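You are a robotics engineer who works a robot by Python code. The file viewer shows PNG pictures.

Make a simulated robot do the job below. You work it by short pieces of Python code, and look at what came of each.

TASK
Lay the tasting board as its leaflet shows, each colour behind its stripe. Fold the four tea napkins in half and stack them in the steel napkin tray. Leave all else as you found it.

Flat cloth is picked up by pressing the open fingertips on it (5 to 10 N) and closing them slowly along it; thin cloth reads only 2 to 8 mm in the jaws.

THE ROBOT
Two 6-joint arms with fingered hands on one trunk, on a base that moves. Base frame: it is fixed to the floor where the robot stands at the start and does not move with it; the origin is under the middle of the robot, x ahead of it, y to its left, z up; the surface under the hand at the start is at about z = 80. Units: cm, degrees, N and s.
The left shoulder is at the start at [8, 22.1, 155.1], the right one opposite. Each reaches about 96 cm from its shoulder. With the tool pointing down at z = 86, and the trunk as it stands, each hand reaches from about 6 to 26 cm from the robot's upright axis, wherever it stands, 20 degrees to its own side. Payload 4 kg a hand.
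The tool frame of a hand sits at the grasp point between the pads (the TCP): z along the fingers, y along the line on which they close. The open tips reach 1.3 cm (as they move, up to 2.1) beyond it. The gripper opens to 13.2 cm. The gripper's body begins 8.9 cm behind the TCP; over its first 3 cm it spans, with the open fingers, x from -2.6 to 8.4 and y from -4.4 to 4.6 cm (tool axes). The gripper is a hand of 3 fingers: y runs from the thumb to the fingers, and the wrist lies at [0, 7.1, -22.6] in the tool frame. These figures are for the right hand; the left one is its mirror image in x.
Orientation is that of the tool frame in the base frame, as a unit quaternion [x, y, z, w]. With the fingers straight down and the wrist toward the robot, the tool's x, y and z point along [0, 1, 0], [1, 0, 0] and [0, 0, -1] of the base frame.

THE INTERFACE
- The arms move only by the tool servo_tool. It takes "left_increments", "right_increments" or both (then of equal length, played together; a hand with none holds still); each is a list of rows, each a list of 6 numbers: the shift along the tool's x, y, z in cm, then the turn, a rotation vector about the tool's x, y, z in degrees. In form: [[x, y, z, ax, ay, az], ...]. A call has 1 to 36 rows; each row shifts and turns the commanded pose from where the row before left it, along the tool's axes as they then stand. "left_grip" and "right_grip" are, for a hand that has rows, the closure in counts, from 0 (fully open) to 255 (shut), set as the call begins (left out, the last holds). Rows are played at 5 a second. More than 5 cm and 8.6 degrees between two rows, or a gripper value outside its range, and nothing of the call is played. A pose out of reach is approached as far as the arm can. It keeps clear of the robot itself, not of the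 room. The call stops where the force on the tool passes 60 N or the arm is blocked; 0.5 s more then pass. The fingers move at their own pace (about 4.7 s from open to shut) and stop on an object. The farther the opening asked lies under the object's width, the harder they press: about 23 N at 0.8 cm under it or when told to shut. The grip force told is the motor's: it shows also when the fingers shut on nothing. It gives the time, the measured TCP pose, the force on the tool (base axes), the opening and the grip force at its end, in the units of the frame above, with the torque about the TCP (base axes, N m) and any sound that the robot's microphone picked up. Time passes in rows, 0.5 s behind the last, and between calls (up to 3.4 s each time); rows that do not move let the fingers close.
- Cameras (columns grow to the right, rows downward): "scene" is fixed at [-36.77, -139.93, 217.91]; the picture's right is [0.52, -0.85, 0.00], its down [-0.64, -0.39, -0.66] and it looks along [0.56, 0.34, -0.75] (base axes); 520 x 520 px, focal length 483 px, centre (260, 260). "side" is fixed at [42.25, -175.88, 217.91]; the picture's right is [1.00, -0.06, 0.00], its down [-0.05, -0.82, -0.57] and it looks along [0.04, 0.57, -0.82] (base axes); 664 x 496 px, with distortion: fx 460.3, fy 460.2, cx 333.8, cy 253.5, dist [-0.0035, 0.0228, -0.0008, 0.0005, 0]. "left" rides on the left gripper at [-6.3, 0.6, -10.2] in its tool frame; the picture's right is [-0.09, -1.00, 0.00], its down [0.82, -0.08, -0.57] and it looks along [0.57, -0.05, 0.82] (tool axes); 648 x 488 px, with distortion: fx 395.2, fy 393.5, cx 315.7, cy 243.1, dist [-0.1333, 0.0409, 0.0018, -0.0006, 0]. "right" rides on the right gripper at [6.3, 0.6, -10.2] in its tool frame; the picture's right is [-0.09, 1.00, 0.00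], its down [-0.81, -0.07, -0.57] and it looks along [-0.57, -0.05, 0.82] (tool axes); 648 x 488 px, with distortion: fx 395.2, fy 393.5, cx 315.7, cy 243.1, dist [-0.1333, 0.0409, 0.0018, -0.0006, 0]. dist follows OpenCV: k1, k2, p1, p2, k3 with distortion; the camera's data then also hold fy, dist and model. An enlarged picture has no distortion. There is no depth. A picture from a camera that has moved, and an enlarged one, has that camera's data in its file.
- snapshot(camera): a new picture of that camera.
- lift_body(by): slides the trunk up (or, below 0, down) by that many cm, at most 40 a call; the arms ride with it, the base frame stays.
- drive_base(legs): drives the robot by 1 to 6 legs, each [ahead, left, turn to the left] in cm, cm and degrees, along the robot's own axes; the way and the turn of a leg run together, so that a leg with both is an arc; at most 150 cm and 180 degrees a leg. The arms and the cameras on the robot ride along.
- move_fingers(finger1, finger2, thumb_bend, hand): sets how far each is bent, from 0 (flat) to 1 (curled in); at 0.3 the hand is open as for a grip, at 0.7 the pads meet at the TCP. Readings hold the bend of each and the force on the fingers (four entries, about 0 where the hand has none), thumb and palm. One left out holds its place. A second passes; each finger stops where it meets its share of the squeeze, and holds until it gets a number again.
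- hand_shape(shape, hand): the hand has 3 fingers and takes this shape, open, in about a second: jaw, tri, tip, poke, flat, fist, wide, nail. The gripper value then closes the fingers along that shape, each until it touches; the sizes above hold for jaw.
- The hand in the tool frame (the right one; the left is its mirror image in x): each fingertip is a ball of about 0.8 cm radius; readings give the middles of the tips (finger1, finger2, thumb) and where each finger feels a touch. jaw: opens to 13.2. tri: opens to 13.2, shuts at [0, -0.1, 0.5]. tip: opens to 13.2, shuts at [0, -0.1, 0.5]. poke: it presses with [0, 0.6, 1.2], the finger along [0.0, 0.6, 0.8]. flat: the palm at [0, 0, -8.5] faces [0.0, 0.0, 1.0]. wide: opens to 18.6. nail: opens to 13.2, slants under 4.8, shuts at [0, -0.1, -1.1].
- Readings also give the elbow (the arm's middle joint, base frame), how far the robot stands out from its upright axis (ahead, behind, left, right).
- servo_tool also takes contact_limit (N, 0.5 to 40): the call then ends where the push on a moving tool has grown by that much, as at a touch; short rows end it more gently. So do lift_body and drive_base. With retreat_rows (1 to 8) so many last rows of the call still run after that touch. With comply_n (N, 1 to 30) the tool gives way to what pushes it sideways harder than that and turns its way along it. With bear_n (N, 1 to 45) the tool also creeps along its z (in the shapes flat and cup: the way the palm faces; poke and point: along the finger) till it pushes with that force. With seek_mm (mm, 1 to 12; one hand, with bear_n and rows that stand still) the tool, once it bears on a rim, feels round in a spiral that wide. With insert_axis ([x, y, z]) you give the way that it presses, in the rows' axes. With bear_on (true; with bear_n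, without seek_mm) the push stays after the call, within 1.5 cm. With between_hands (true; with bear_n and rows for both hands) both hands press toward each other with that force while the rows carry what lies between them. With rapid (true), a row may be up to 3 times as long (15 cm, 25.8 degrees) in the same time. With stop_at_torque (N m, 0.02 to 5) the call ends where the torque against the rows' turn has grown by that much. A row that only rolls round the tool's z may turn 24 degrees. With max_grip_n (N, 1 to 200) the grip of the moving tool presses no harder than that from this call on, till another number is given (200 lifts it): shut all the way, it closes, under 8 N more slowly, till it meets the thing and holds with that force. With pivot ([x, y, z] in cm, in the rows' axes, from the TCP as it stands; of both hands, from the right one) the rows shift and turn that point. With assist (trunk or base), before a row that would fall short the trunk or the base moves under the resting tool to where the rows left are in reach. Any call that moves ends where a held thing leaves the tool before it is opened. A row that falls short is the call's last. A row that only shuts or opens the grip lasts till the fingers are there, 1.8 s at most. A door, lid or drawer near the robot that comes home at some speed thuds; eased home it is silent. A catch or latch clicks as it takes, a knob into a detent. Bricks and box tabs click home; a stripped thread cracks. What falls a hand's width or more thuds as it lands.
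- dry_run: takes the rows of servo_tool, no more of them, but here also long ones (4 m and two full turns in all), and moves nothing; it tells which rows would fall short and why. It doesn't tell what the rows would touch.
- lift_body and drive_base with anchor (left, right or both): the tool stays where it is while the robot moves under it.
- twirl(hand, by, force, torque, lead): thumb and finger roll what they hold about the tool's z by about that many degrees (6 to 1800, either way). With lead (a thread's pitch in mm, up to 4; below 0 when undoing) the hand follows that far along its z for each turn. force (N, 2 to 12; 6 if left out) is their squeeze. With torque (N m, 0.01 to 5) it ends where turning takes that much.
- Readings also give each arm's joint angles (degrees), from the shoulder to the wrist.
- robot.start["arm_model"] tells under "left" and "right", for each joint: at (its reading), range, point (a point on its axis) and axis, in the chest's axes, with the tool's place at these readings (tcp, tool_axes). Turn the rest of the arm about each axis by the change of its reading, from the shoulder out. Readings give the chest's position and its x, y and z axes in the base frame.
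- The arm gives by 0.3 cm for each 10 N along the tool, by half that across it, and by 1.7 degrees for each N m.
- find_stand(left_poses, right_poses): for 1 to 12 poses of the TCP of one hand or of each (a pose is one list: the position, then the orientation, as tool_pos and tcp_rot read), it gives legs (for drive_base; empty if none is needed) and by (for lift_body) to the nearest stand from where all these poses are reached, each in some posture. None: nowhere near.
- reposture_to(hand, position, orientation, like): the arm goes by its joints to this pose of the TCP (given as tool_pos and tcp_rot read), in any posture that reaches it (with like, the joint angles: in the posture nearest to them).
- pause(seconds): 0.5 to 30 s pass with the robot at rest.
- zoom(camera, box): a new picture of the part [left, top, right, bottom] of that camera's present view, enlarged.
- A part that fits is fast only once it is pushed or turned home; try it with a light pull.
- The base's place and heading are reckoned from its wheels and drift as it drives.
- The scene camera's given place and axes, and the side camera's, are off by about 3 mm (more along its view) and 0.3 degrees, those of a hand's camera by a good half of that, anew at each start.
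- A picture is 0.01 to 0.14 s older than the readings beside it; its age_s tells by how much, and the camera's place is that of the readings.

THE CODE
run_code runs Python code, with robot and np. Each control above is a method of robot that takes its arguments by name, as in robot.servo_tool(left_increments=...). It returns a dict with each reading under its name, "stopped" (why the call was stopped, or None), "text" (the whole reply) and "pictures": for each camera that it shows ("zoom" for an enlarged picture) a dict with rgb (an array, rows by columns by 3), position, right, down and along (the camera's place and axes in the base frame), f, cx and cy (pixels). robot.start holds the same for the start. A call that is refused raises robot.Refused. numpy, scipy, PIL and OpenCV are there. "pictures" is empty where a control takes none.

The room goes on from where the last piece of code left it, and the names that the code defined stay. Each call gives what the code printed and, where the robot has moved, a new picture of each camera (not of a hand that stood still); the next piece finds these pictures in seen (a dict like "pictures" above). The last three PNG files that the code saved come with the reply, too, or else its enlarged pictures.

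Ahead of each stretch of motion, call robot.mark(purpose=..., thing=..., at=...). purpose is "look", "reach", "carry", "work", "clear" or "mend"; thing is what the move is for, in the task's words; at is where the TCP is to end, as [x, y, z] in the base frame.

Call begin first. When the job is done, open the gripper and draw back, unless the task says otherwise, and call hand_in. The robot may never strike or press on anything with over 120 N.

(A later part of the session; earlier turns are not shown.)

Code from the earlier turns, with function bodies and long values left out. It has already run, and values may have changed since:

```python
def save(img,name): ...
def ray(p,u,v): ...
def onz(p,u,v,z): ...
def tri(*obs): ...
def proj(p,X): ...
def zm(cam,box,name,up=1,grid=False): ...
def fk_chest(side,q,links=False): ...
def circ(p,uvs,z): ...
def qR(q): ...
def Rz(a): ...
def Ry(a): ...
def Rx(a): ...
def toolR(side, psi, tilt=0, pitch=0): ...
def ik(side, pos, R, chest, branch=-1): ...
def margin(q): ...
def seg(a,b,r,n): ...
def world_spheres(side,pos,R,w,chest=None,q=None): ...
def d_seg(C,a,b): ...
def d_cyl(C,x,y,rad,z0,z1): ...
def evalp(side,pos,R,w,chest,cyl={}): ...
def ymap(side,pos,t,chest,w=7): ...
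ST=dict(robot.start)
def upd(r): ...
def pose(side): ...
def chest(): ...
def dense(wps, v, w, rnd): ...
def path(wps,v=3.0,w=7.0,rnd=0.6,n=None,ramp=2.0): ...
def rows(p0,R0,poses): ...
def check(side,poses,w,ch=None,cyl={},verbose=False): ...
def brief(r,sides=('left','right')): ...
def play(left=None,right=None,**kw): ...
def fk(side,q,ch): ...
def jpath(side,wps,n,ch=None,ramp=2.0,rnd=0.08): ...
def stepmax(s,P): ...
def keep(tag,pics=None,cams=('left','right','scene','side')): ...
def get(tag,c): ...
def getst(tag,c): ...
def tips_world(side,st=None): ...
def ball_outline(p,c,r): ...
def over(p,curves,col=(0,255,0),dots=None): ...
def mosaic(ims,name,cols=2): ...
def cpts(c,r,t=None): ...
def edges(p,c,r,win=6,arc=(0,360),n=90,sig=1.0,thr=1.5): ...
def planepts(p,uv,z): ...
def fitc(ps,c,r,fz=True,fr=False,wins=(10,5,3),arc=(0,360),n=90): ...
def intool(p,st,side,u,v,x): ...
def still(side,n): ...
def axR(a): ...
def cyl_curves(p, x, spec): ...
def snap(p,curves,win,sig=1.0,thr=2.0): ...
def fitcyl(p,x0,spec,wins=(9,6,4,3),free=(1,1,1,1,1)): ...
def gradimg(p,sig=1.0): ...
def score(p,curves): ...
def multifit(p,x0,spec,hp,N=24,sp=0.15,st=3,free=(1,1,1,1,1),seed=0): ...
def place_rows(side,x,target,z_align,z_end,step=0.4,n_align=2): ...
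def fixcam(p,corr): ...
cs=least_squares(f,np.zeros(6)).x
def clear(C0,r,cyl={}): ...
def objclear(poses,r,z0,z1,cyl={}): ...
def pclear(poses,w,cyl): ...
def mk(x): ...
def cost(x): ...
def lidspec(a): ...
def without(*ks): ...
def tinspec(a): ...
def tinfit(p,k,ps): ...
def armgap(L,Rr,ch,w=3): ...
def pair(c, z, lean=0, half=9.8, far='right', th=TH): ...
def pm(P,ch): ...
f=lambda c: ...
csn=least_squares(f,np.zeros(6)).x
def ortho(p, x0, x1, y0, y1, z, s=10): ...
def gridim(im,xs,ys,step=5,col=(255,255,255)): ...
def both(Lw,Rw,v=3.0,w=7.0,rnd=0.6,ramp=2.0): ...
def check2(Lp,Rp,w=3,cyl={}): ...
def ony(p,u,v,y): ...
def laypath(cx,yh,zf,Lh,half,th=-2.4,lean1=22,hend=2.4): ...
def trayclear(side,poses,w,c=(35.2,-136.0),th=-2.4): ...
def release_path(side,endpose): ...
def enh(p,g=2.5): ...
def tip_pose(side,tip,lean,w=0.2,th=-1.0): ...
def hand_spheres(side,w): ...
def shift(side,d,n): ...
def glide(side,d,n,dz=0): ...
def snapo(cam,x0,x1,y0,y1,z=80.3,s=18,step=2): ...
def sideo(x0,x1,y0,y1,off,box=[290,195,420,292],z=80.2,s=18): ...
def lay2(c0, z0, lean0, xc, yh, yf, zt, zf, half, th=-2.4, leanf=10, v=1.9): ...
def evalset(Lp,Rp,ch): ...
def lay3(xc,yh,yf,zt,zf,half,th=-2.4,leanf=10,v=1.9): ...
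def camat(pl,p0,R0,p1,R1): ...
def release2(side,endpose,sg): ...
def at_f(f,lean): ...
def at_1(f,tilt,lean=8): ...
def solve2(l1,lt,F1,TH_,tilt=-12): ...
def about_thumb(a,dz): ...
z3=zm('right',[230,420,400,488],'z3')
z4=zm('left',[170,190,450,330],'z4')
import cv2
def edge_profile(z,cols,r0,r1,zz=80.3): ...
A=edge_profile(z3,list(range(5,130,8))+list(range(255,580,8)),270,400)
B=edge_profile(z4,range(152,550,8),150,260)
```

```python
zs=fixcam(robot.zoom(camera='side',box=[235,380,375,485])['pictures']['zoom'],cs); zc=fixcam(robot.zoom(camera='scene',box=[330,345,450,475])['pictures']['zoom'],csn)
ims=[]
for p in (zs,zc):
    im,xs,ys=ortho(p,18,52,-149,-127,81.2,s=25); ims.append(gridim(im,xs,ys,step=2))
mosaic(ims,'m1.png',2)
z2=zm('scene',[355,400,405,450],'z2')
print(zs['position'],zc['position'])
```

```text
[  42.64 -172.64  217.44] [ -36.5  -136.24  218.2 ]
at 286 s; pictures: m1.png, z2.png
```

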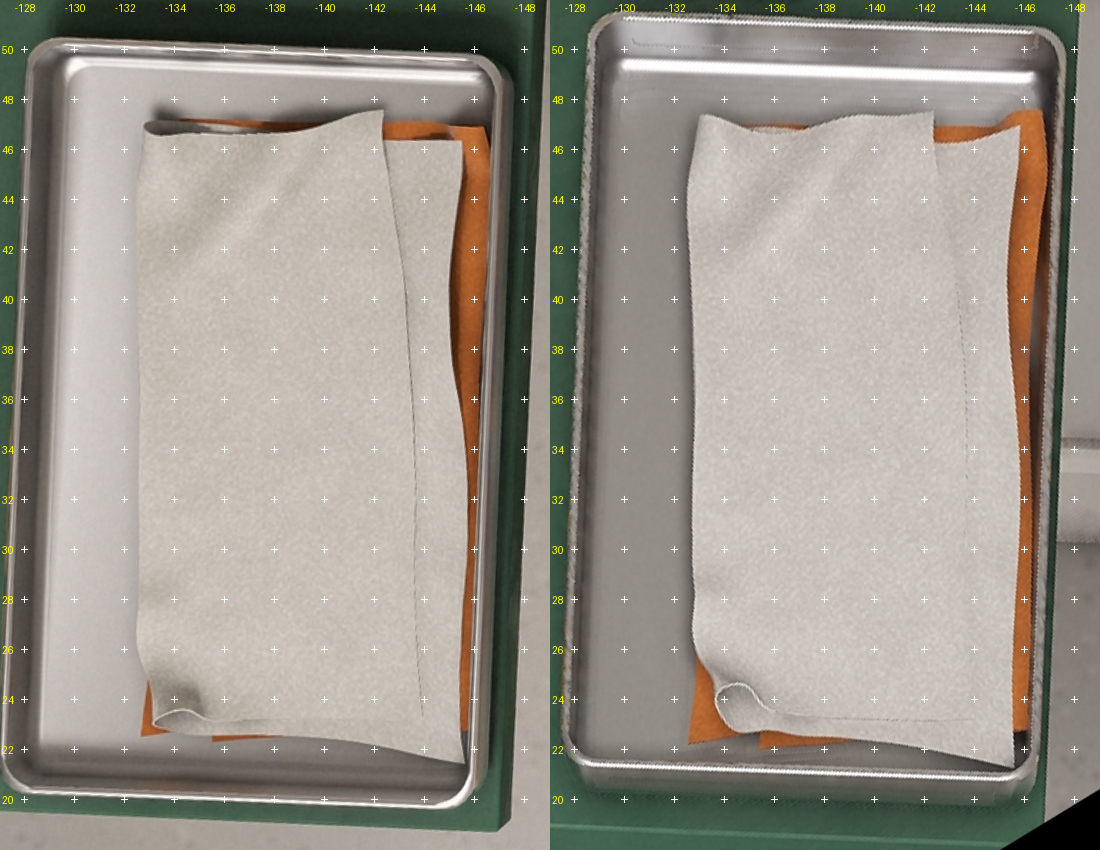

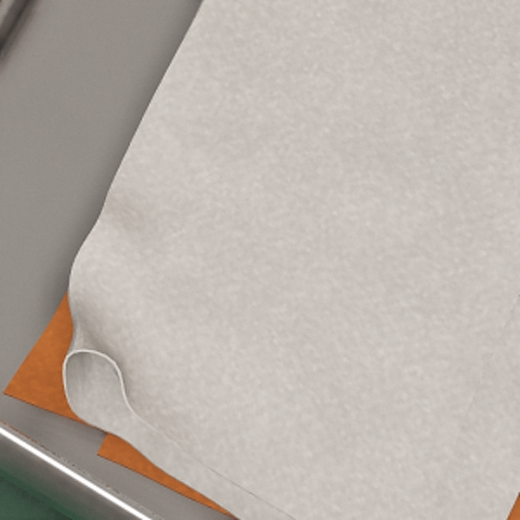

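```python
GL=(np.array([27.2,-45.05,81.85]),toolR('left',86,0,-0.7)); GR=(np.array([46.45,-46.65,81.85]),toolR('right',-94,0,-0.7))
Lp,Rp=both([pose('left'),(GL[0]+[0,0,0.7],GL[1]),GL],[pose('right'),(GR[0]+[0,0,0.7],GR[1]),GR],v=0.5,rnd=0.4,ramp=1)
print(len(Lp))
r=play(Lp,Rp,left_grip=128,right_grip=128)
r=play(still('left',4),still('right',4),bear_n=8)
print(tips_world('left'),tips_world('right'))
r=play(still('left',3),still('right',3),left_grip=178,right_grip=178,bear_n=8)
print(tips_world('left'),tips_world('right'))
a=snapo('left',20,54,-61,-27); b=snapo('right',20,54,-61,-27)
mosaic([a,b],'m1.png',2)
```

```text
5
t 287.4 stopped: None
left [27.24, -45.07, 81.82] F [-0.2, 0.3, 0.5] T [-0.05, -0.03, 0.03] w 6.54 g 0.1 q [-18.7, -23.5, 0.0, 105.4, 39.1, -74.7, 95.7]
right [46.39, -46.66, 81.81] F [0.0, -0.5, 0.2] T [0.08, 0.01, 0.02] w 6.48 g 0.0 q [-29.5, 11.5, 0.0, 70.4, 36.5, -62.4, 112.5]
chest [-0.75, -53.89, 149.08] [-0.68, -53.74, 0.7] []
t 288.8 stopped: None
left [27.15, -45.12, 81.46] F [-0.6, 2.8, 9.2] T [-0.53, 0.0, 0.01] w 6.45 g 0.0 q [-18.3, -23.4, 0.0, 104.5, 39.7, -74.4, 94.7]
right [46.4, -46.59, 81.44] F [-0.9, -1.0, 10.4] T [-0.08, 0.14, 0.07] w 6.48 g 0.0 q [-29.5, 11.9, 0.0, 69.0, 36.7, -61.6, 111.8]
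chest [-0.96, -53.9, 149.09] [-0.69, -53.74, 0.7] []
[[ 28.66 -41.08  81.06]
 [ 26.32 -40.98  81.03]
 [ 26.82 -49.22  81.02]] [[ 47.25 -50.82  80.98]
 [ 44.93 -50.61  80.99]
 [ 46.57 -42.44  81.03]]
t 290.6 stopped: None
left [27.27, -45.12, 81.3] F [-0.3, 0.0, 10.0] T [0.03, -0.01, 0.04] w 1.8 g 1.3 q [-18.7, -23.2, 0.0, 104.1, 39.3, -74.1, 95.1]
right [46.47, -46.59, 81.26] F [0.3, 0.5, 5.6] T [0.03, 0.08, 0.04] w 1.86 g 1.1 q [-29.4, 12.0, 0.0, 68.6, 36.9, -61.4, 111.5]
chest [-0.88, -53.9, 149.1] [-0.68, -53.73, 0.7] []
[[ 28.59 -43.86  80.88]
 [ 26.17 -43.73  81.  ]
 [ 27.16 -46.44  80.96]] [[ 47.63 -48.02  81.05]
 [ 45.12 -47.77  80.97]
 [ 46.49 -45.23  81.07]]
at 291 s; pictures: scene, right, left, side, m1.png
```

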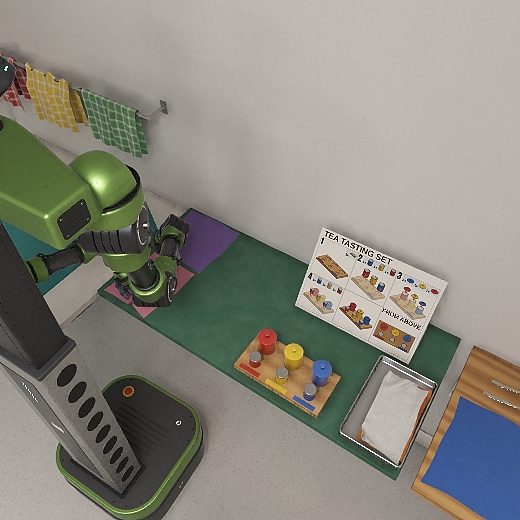

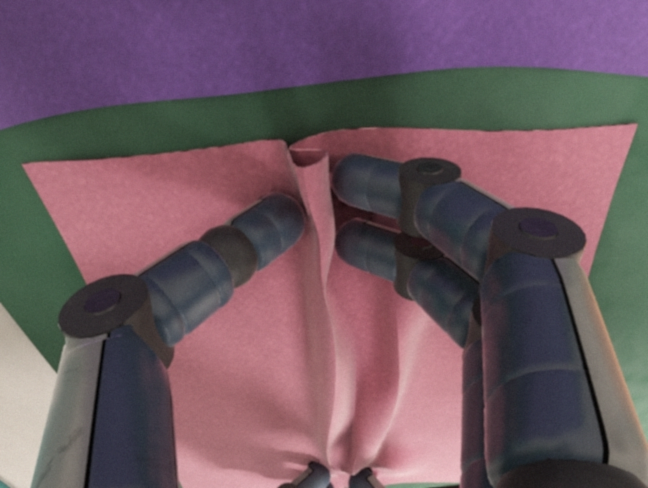

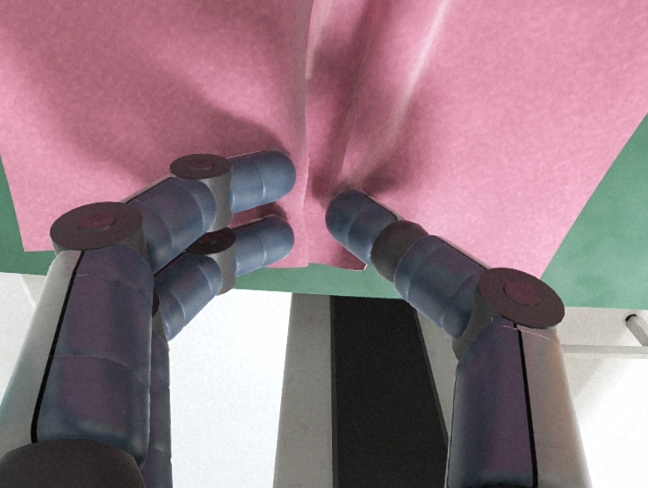

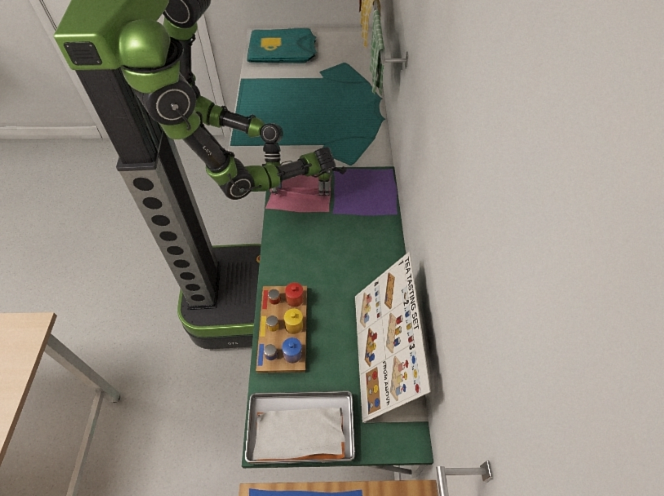

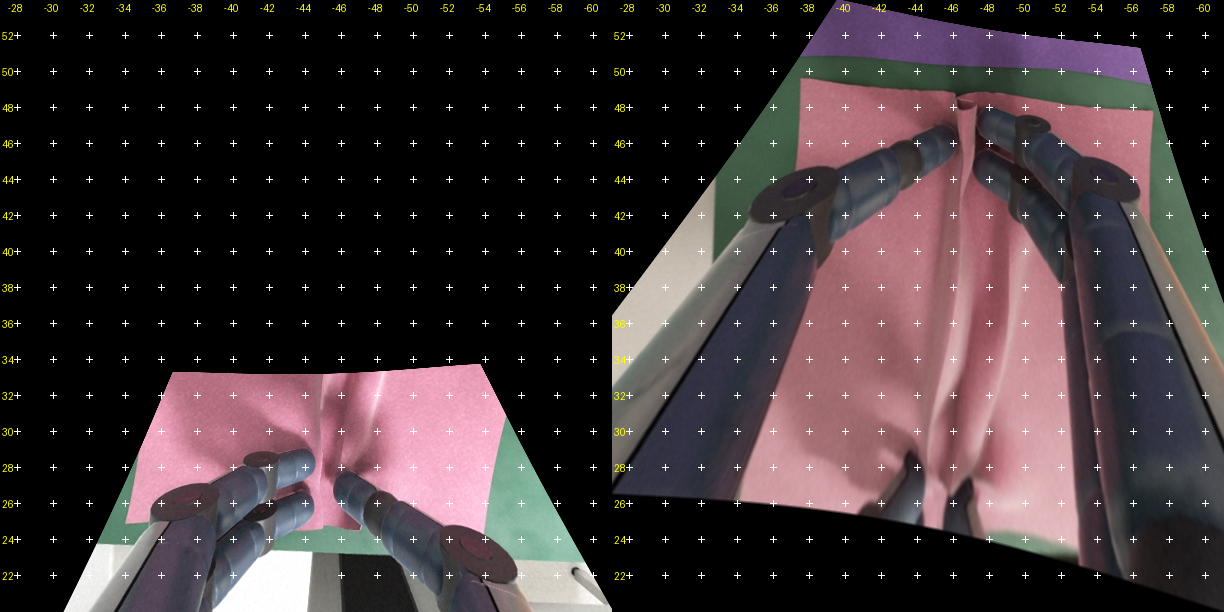

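```python
z4=zm('left',[220,120,440,290],'z4'); z3=zm('right',[260,390,430,488],'z3'); z2=zm('scene',[100,265,160,325],'z2')
```

```text
at 291 s; pictures: z4.png, z3.png, z2.png
```

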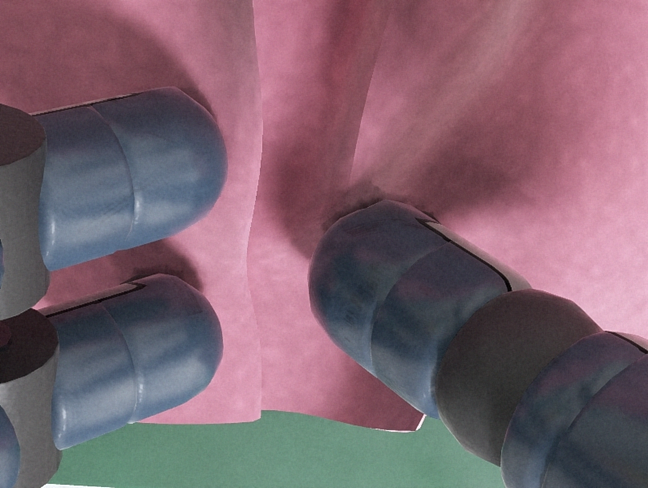

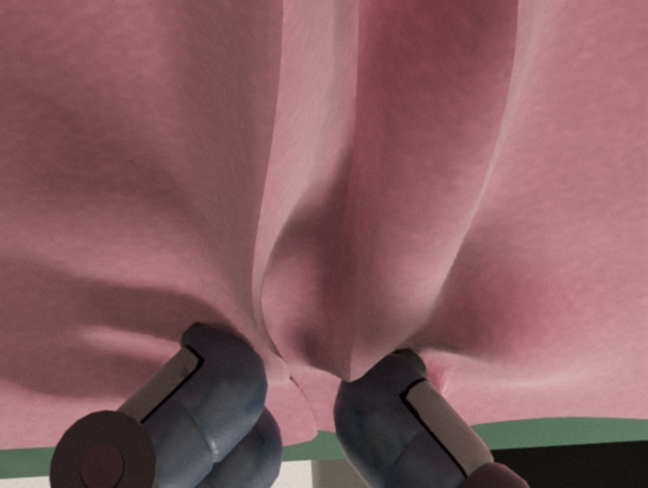

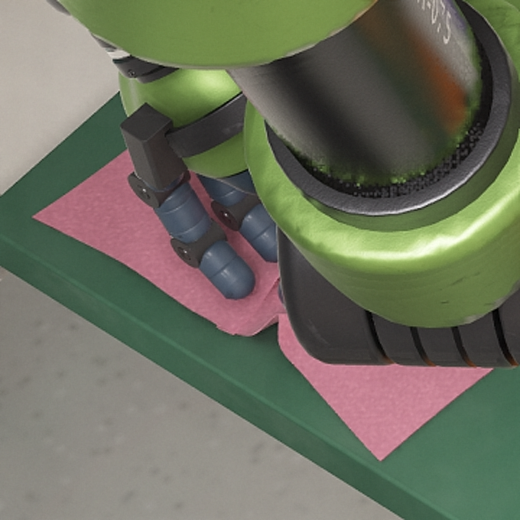

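```python
pL,RL=pose('left'); RL2=toolR('left',86,0,0.1)
r=play([(pL,RL2)]*8,still('right',8),left_grip=120,right_grip=255,bear_n=7)
print(tips_world('left'),tips_world('right'))
a=snapo('left',20,54,-61,-27); b=snapo('right',20,54,-61,-27)
mosaic([a,b],'m1.png',2)
```

```text
t 292.8 stopped: None
left [27.22, -45.24, 81.46] F [-0.5, -4.0, 8.2] T [0.11, 0.0, 0.02] w 6.42 g 0.0 q [-17.7, -23.3, 0.0, 104.3, 40.5, -74.6, 94.2]
right [46.34, -46.69, 81.07] F [-1.4, -0.2, 5.9] T [-0.04, 0.1, 0.04] w 1.27 g 22.7 q [-29.5, 12.0, 0.0, 68.3, 36.9, -61.2, 111.4]
chest [-0.91, -54.01, 149.08] [-0.84, -53.76, 0.8] []
[[ 28.68 -41.45  81.03]
 [ 26.31 -41.22  81.02]
 [ 26.86 -49.43  81.11]] [[ 47.48 -47.41  80.96]
 [ 45.03 -47.28  80.91]
 [ 46.29 -46.35  81.23]]
at 293 s; pictures: scene, right, left, side, m1.png
```

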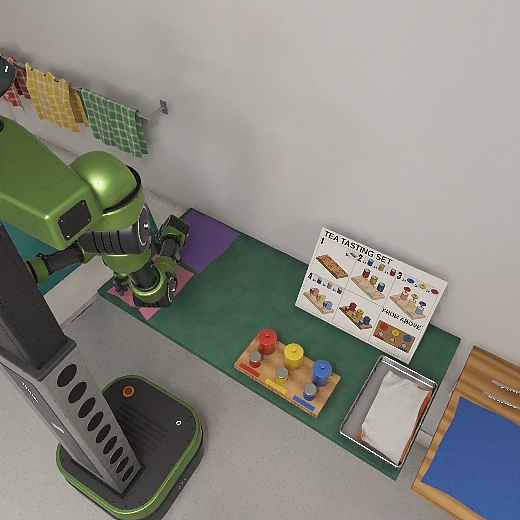

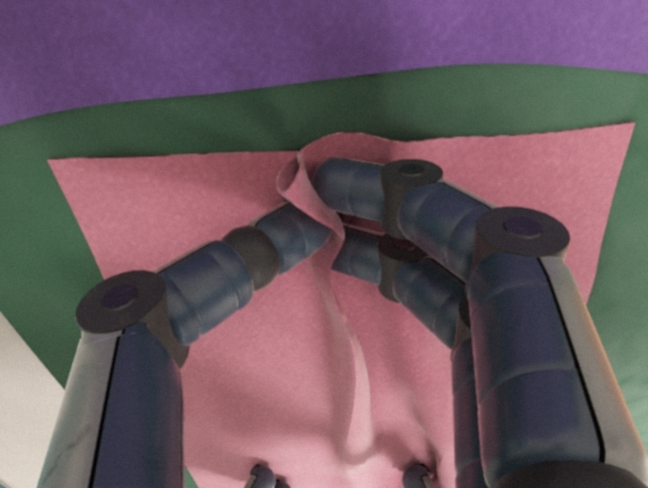

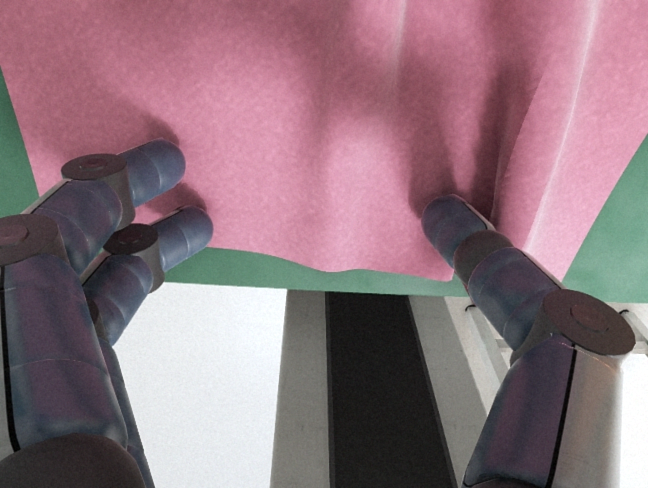

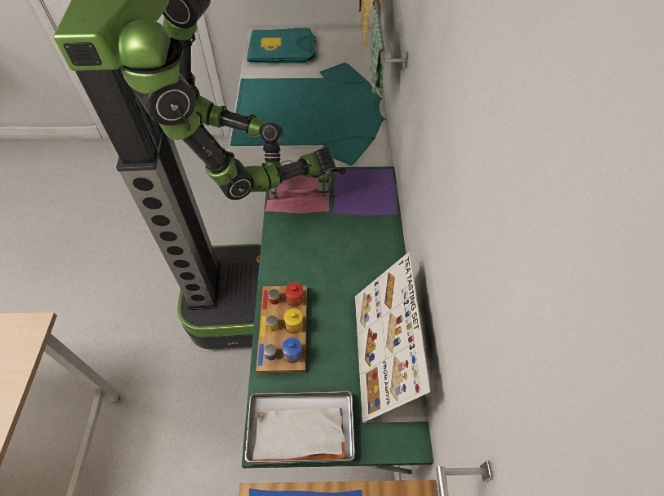

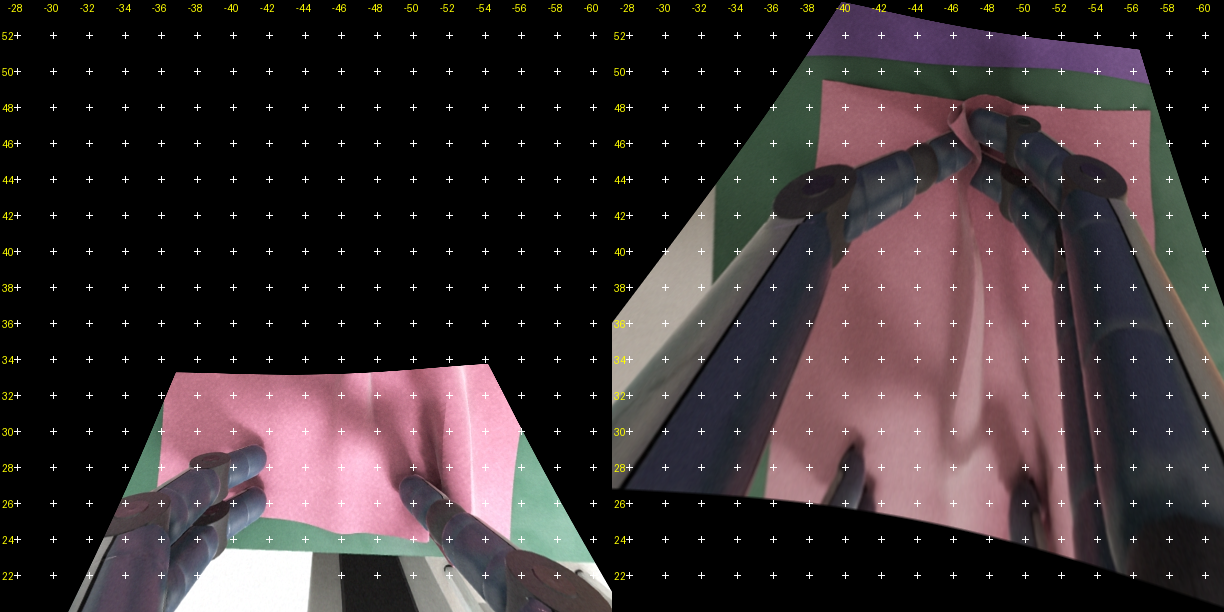

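```python
pL,RL=pose('left'); pR,RR=pose('right')
RL2=toolR('left',86,0,0.0)
Lp=[(pL+[0,0,0.8],RL2),(pL+[0,-0.1,1.8],RL2),(pL+[0.1,-0.5,2.5],RL2),(np.array([27.4,-46.2,84.2]),RL2),(np.array([27.5,-46.6,84.3]),RL2),(np.array([27.5,-46.6,84.3]),RL2)]
Rp=[(pR+[0,0,z],RR) for z in (0.3,0.9,1.7,2.5,3.0,3.2)]
r=play(Lp,Rp,left_grip=160)
print(tips_world('left'),tips_world('right'))
a=snapo('left',20,54,-61,-27); b=snapo('right',20,54,-61,-27)
mosaic([a,b],'m1.png',2)
```

```text
t 295.0 stopped: None
left [27.46, -46.38, 83.96] F [-0.1, 0.4, 0.0] T [-0.06, -0.01, 0.02] w 7.07 g 0.1 q [-20.4, -23.3, 0.0, 108.6, 39.7, -76.7, 98.8]
right [46.39, -46.69, 84.05] F [1.3, 0.1, -0.4] T [0.0, 0.23, 0.03] w 0.68 g 22.7 q [-29.4, 10.6, 0.0, 75.3, 35.3, -65.8, 115.1]
chest [-0.75, -53.89, 149.08] [-0.83, -53.75, 0.8] []
[[ 28.94 -42.15  83.45]
 [ 26.59 -41.99  83.42]
 [ 27.15 -50.75  83.58]] [[ 47.55 -47.49  83.79]
 [ 45.09 -47.34  83.79]
 [ 46.41 -46.29  84.08]]
at 296 s; pictures: scene, right, left, side, m1.png
```

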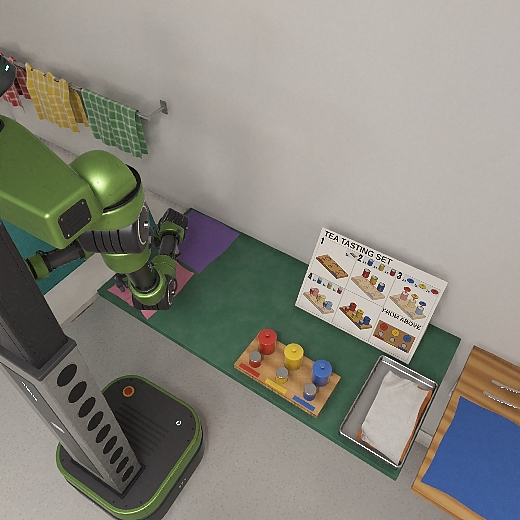

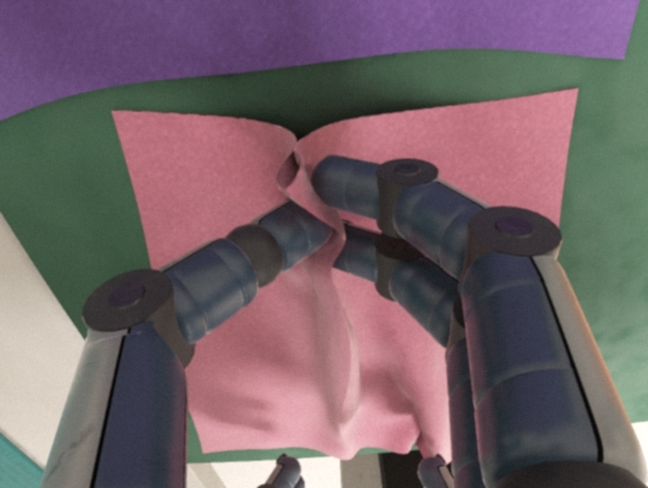

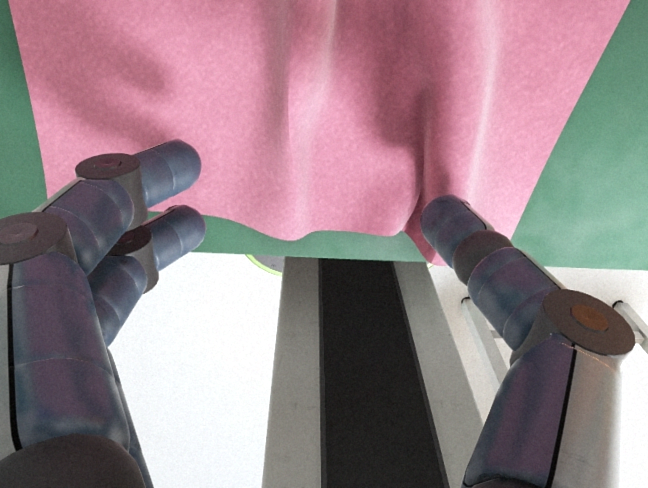

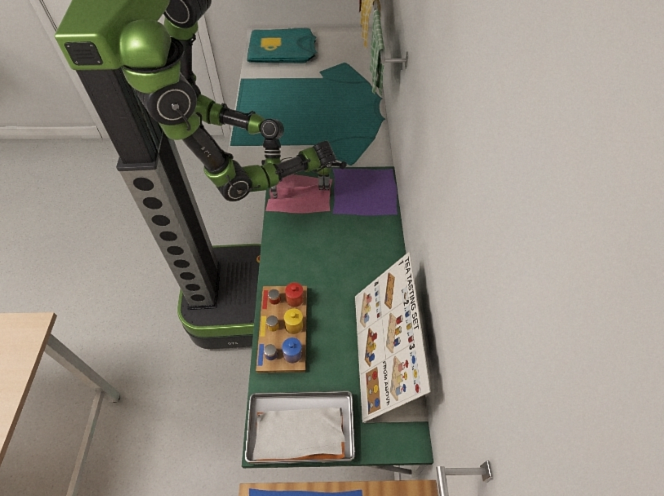

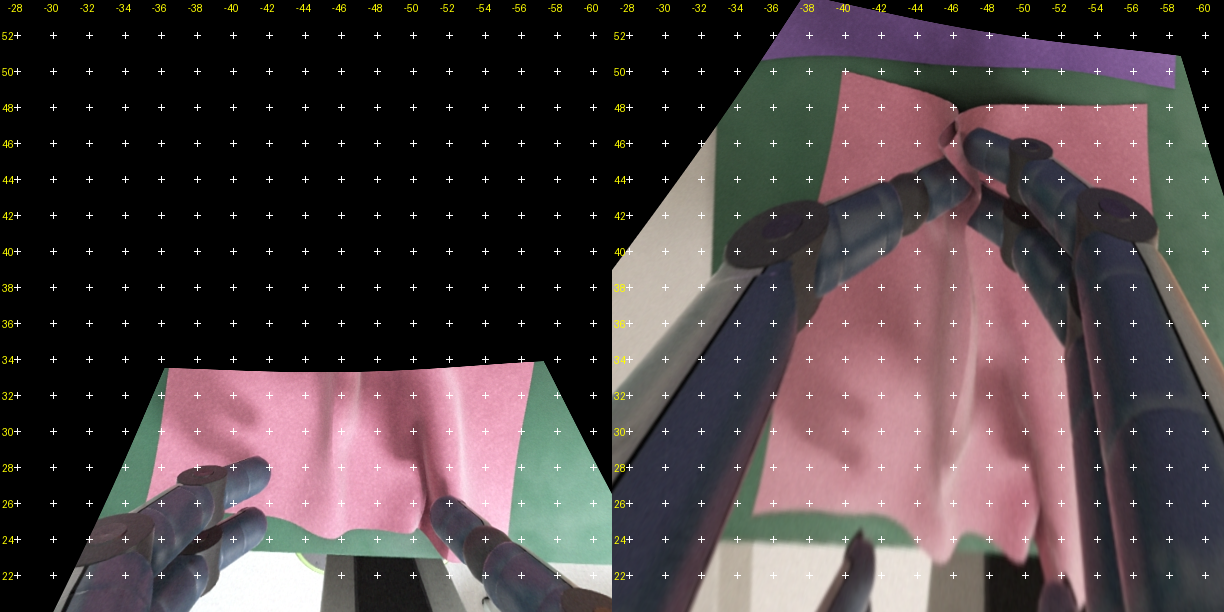

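```python
print(ST['text'])
z4=zm('left',[0,0,648,300],'z4'); z2=zm('scene',[100,255,180,335],'z2'); z1=zm('side',[255,160,345,228],'z1')
```

```text
time_s: 295.0
left_tool_pos: [27.46, -46.38, 83.96]
left_tcp_rot: [0.038, 0.999, -0.001, -0.001]
left_force: [-0.1, 0.4, 0.0]
left_torque: [-0.06, -0.01, 0.02]
left_width: 7.07
left_grip_force: 0.1
left_shape: jaw
left_bend: [0.49, 0.49, 0.49]
left_finger forces: [0.0, 0.0, 0.1, 0.0, 0.0, 0.0]
left_fingertips: [[-1.16, 4.33, 0.5], [1.2, 4.31, 0.53], [-0.02, -4.38, 0.39]]
left_joint angles: [-20.4, -23.3, 0.0, 108.6, 39.7, -76.7, 98.8]
left_elbow: [-3.9, -28.0, 113.1]
right_tool_pos: [46.39, -46.69, 84.05]
right_tcp_rot: [0.999, -0.035, -0.001, 0.004]
right_force: [1.3, 0.1, -0.4]
right_torque: [0.0, 0.23, 0.03]
right_width: 0.68
right_grip_force: 22.7
right_shape: jaw
right_bend: [0.71, 0.71, 0.79]
right_finger forces: [0.0, 0.0, 0.0, 0.0, 0.0, 0.0]
right_fingertips: [[1.21, 0.72, 0.26], [-1.25, 0.74, 0.27], [-0.01, -0.4, -0.03]]
right_joint angles: [-29.4, 10.6, 0.0, 75.3, 35.3, -65.8, 115.1]
right_elbow: [16.5, -70.6, 112.9]
left joints allow a turn about the tool's z of: [60.0, -50.0]
right joints allow a turn about the tool's z of: [40.0, -300.0]
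trunk travel left (down, up): [-74.3, 9.7]
robot x, y, heading: [-0.83, -53.75, 0.8]
stands out: [56.0, 29.0, 32.0, 32.0]
chest position: [-0.75, -53.89, 149.08]
chest axes: [[0.9999, 0.0125, -0.0013], [-0.0125, 0.9999, -0.0004], [0.0013, 0.0005, 1.0]]
at 299 s; pictures: z4.png, z2.png, z1.png
```

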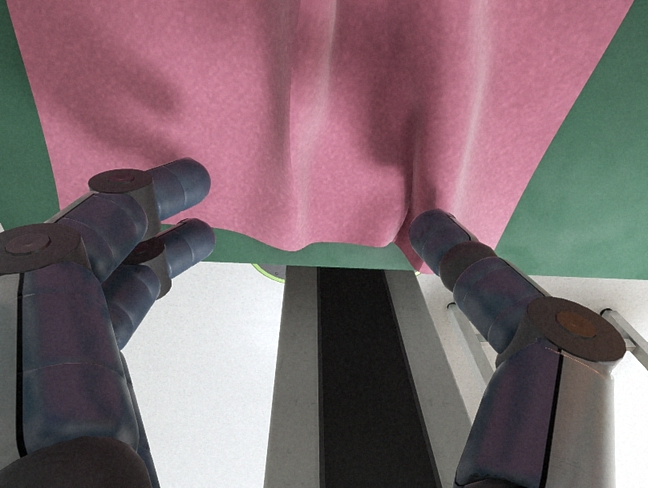

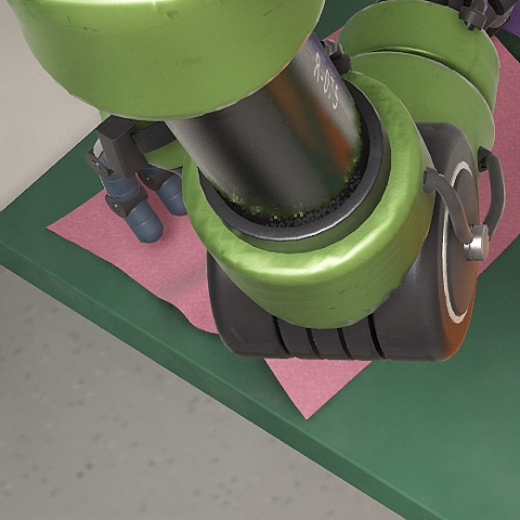

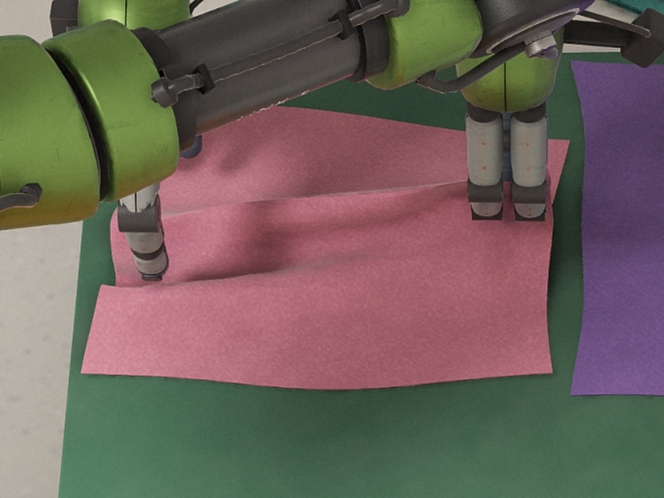

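```python
pL,RL=pose('left'); RL2=toolR('left',87,0,-0.3)
G=np.array([27.8,-46.3,82.6])
Lp=path([(pL,RL),(G+[0,0,1.0],RL2),(G,RL2)],v=0.4,ramp=1,n=6)
r=play(Lp,None,left_grip=171)
print(tips_world('left'),r['left_bend'])
a=snapo('left',20,54,-61,-27); b=snapo('right',20,54,-61,-27)
mosaic([a,b],'m1.png',2)
```

```text
t 302.9 stopped: None
left [27.79, -46.31, 82.66] F [-0.4, 0.5, 0.3] T [-0.07, -0.06, 0.04] w 4.28 g 0.1 q [-20.3, -22.8, 0.0, 106.1, 39.7, -74.2, 98.5]
chest [-0.74, -53.89, 149.08] [-0.83, -53.75, 0.8] []
[[ 29.11 -43.39  82.21]
 [ 26.75 -43.37  82.19]
 [ 27.59 -49.37  82.17]] [0.57, 0.57, 0.57]
at 303 s; pictures: scene, left, side, m1.png
```

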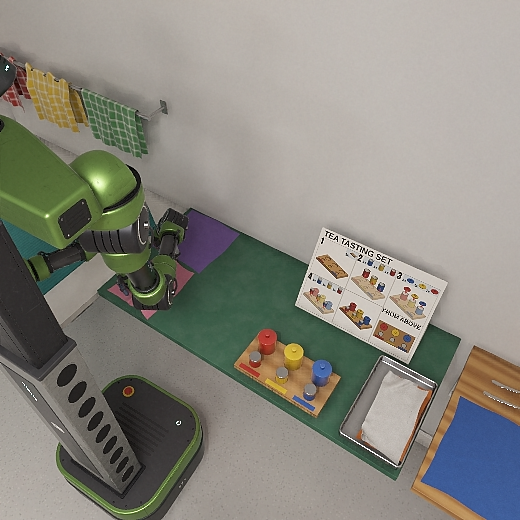

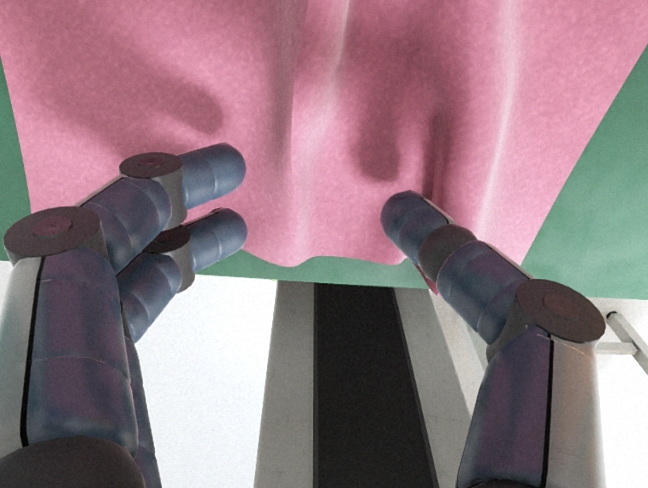

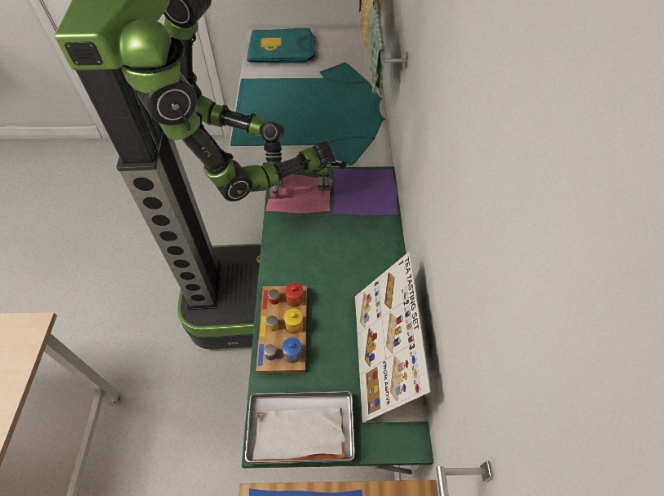

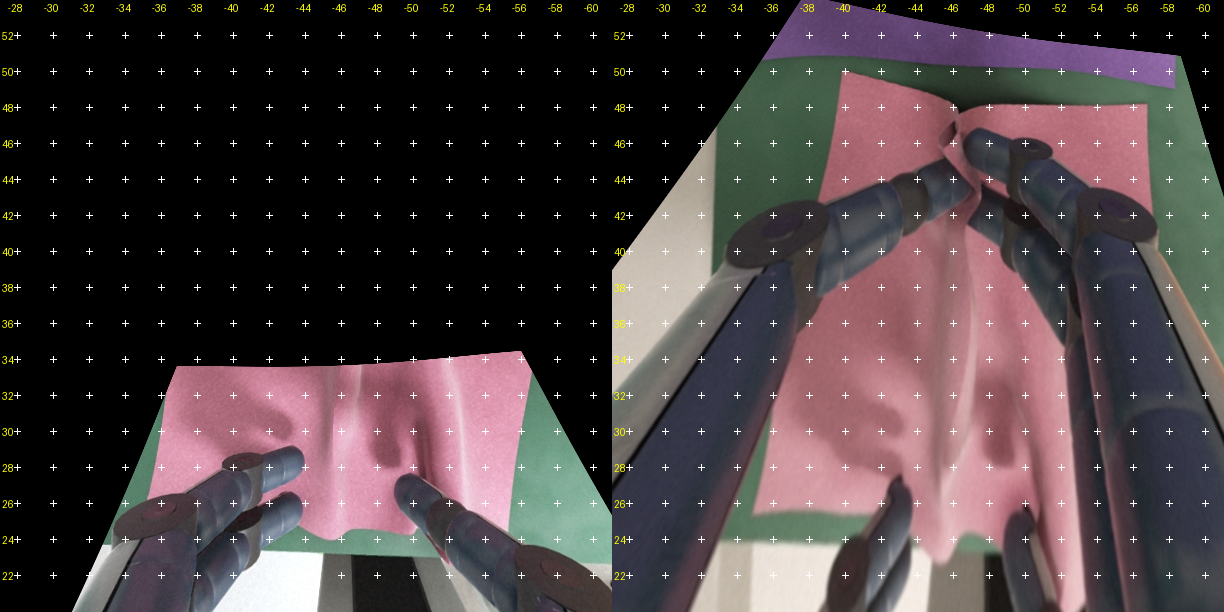

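```python
pL,RL=pose('left')
r=play([(pL+[0,0,-0.45],RL),(pL+[0,0,-0.8],RL)],None)
r=play(still('left',4),None,bear_n=7)
print(tips_world('left'),r['left_mean force'])
z4=zm('left',[150,60,550,360],'z4')
```

```text
t 303.7 stopped: None
left [27.77, -46.34, 81.82] F [0.0, 0.4, 0.5] T [-0.05, 0.01, 0.03] w 4.31 g 0.0 q [-20.4, -22.5, 0.0, 104.4, 40.0, -73.0, 97.7]
chest [-0.74, -53.89, 149.08] [-0.83, -53.75, 0.8] []
t 304.6 stopped: None
left [27.78, -46.35, 81.46] F [0.1, 0.8, 10.0] T [-0.06, 0.01, 0.04] w 4.37 g 0.1 q [-20.2, -22.3, 0.0, 103.6, 40.2, -72.6, 97.0]
chest [-0.85, -53.9, 149.1] [-0.84, -53.75, 0.8] []
[[ 29.1  -43.43  81.01]
 [ 26.83 -43.26  80.92]
 [ 27.58 -49.41  80.98]] [-0.68, 0.49, 2.83]
at 305 s; pictures: scene, left, side, z4.png
```

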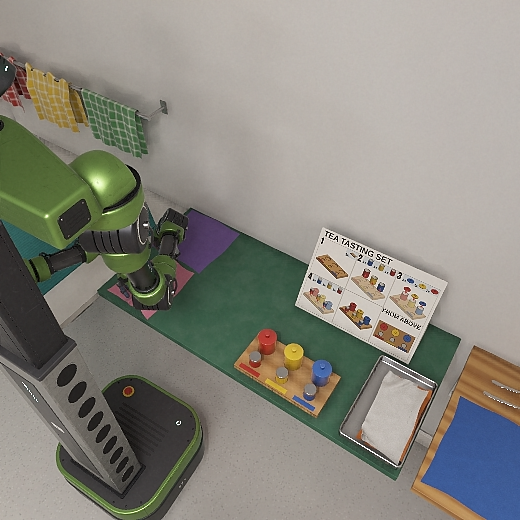

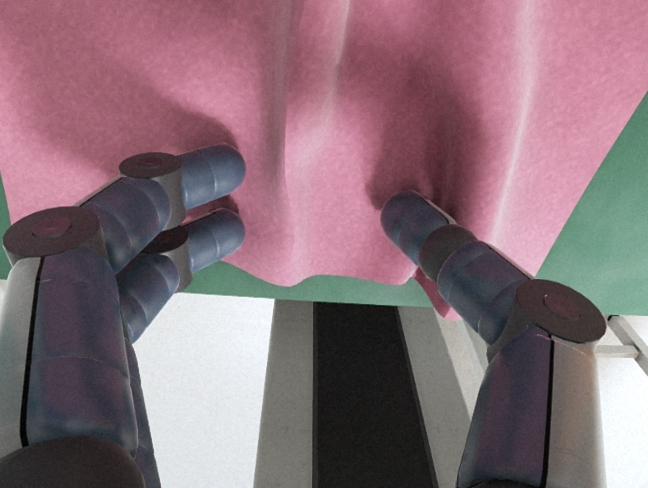

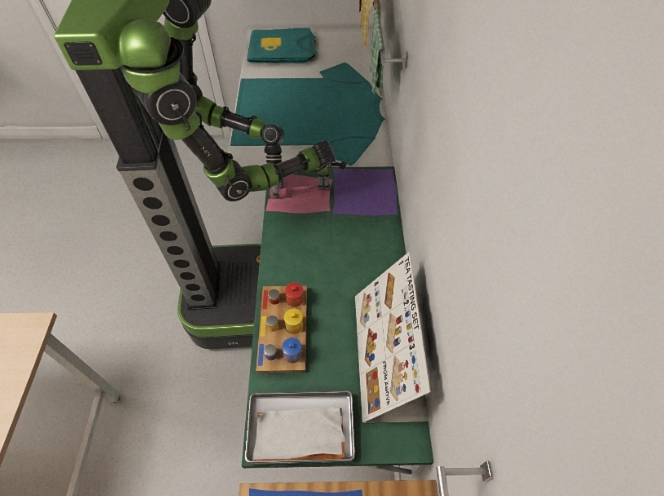

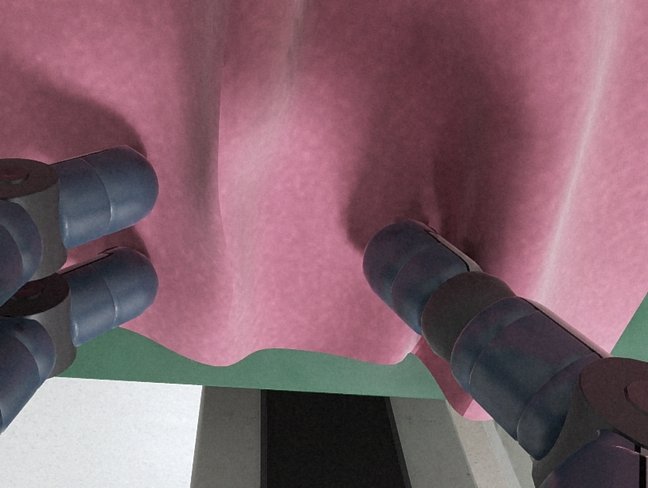

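```python
r=play(still('left',8),None,left_grip=255,bear_n=7)
print(tips_world('left'),r['left_bend'])
a=snapo('left',20,54,-61,-27); b=snapo('right',20,54,-61,-27)
mosaic([a,b],'m1.png',2)
z4=zm('left',[150,60,550,360],'z4')
```

```text
t 308.8 stopped: None
left [27.81, -46.32, 81.15] F [0.1, 2.7, 7.3] T [-0.02, 0.04, 0.02] w 1.05 g 23.4 q [-20.3, -22.1, 0.0, 103.0, 40.1, -72.2, 96.9]
chest [-0.82, -53.86, 149.08] [-0.84, -53.75, 0.8] []
[[ 29.01 -45.97  80.95]
 [ 26.67 -45.71  80.92]
 [ 27.75 -47.03  81.24]] [0.72, 0.72, 0.67]
at 309 s; pictures: scene, left, side, m1.png, z4.png
```

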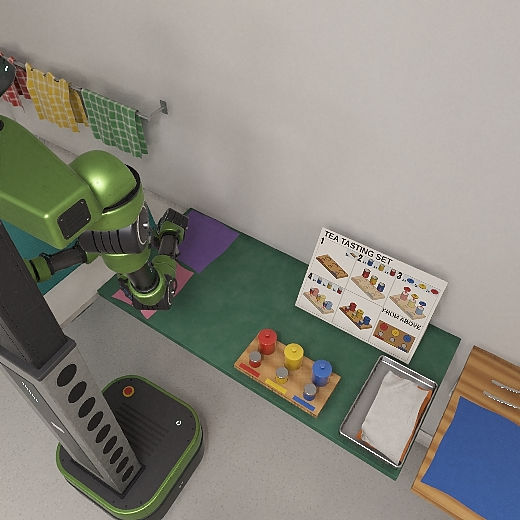

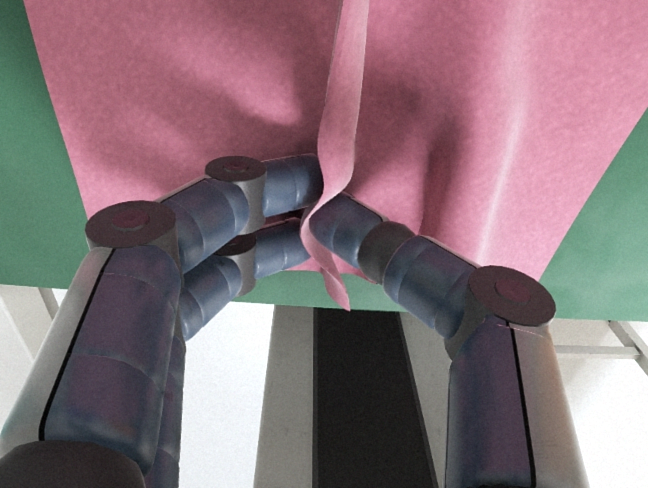

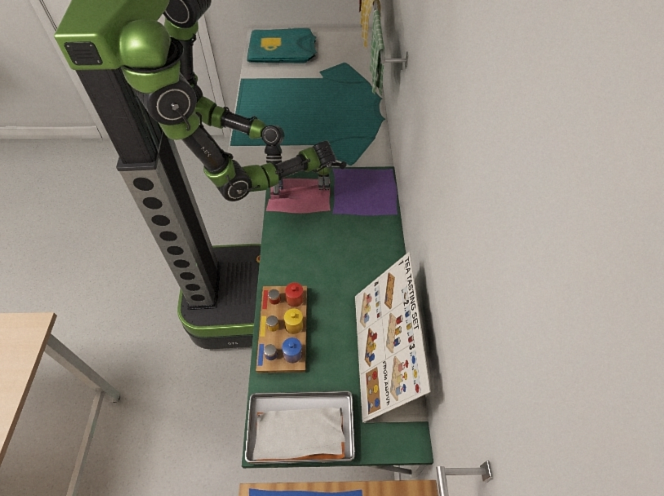

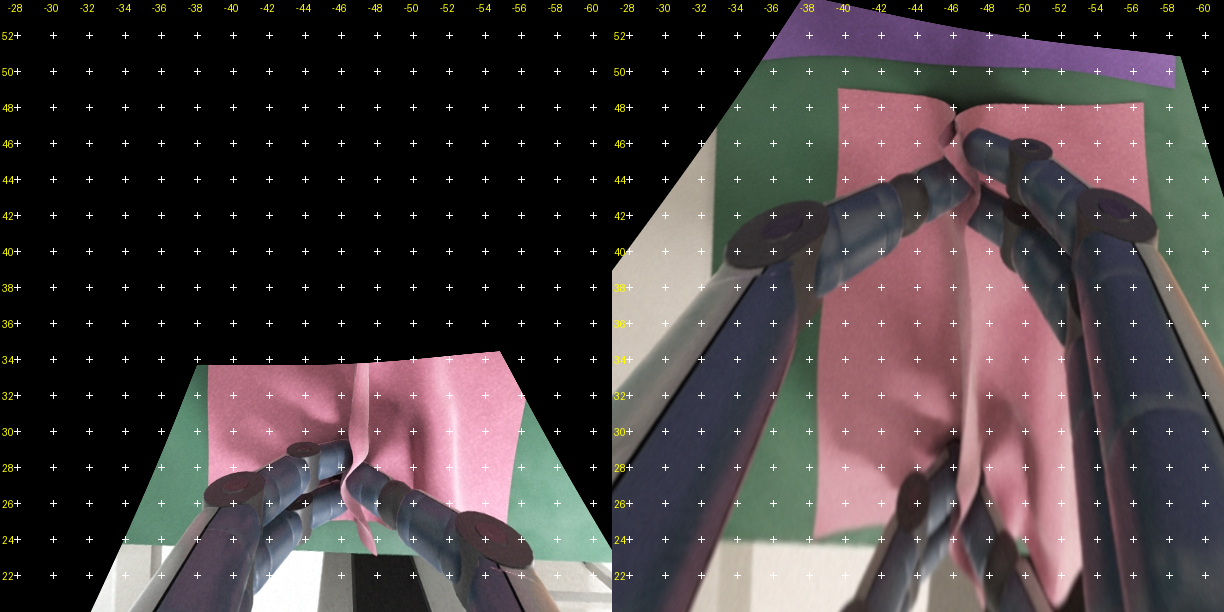

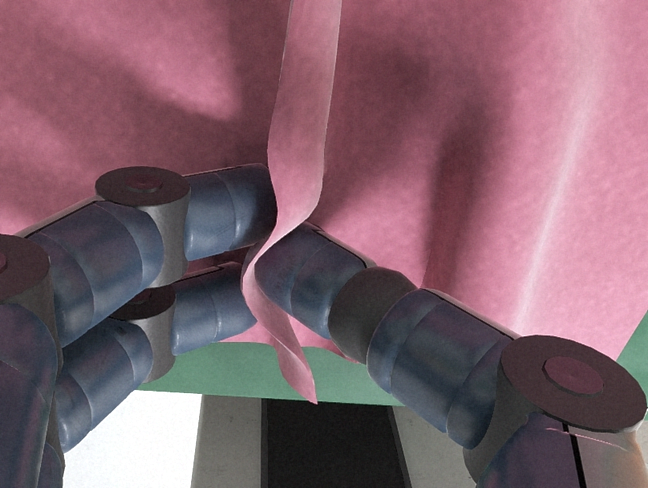

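```python
pL,RL=pose('left'); pR,RR=pose('right')
A=pair((37.05,-46.6),86.0,0,9.38,th=-1.5); B=pair((36.6,-47.6),94,5,9.38,th=-2); C=pair((36.0,-49.3),104.8,14,9.38,th=-2.8)
Lp,Rp=both([(pL,RL),(pL+[0,0,1.5],RL),A[0],B[0],C[0]],[(pR,RR),(pR+[0,0,0.6],RR),A[1],B[1],C[1]],v=2.0,ramp=3)
# keep the spacing: time the right hand by the left one's height
zs_=np.array([a[0][2] for a in Lp]); dR=path([(pR,RR),(pR+[0,0,0.6],RR),A[1],B[1],C[1]],v=0.1,ramp=0.01)
zR=np.array([a[0][2] for a in dR]); want=np.maximum(zs_+np.clip((87-zs_)/(87-81.15),0,1)*2.9,zR[0])
Rp=[dR[int(np.argmin(np.abs(zR-w)))] for w in want]; Rp[-1]=C[1]
check2(Lp,Rp,w=1); print([round(float(np.linalg.norm(a[0]-b[0])),2) for a,b in zip(Lp,Rp)])
robot.mark(purpose='work',thing='pink tea napkin (fold in half)',at=[float(x) for x in np.round(C[0][0],1)])
r=play(Lp,Rp)
z1=zm('side',[250,120,370,210],'z1'); z2=zm('scene',[80,200,200,320],'z2'); z3=zm('right',[200,10,480,240],'z3')
```

```text
left 15 rows; joint margin 6.9 at 14; clearance 36.2 (railL) at 8; max dq 4
right 15 rows; joint margin 25.2 at 14; clearance 20.7 (wall) at 3; max dq 4
arm gap 5.1 (np.float64(1.99), np.float64(1.64)) (np.float64(1.99), np.float64(1.64))
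[18.76, 18.71, 18.71, 18.75, 18.76, 18.76, 18.76, 18.76, 18.76, 18.76, 18.76, 18.76, 18.76, 18.76, 18.76]
t 312.3 stopped: None
left [26.63, -48.9, 104.61] F [1.1, 0.2, 0.5] T [-0.02, 0.0, -0.01] w 1.02 g 23.0 q [-39.5, -13.2, 0.0, 138.3, 21.7, -107.9, 135.7]
right [45.35, -49.84, 104.8] F [-1.8, -0.6, -0.5] T [0.1, -0.07, -0.05] w 0.68 g 22.9 q [-19.6, 6.2, 0.0, 112.1, 48.2, -89.9, 125.7]
chest [-0.73, -53.94, 149.08] [-0.83, -53.75, 0.8] []
at 313 s; pictures: scene, right, left, side, z1.png, z2.png, z3.png
```

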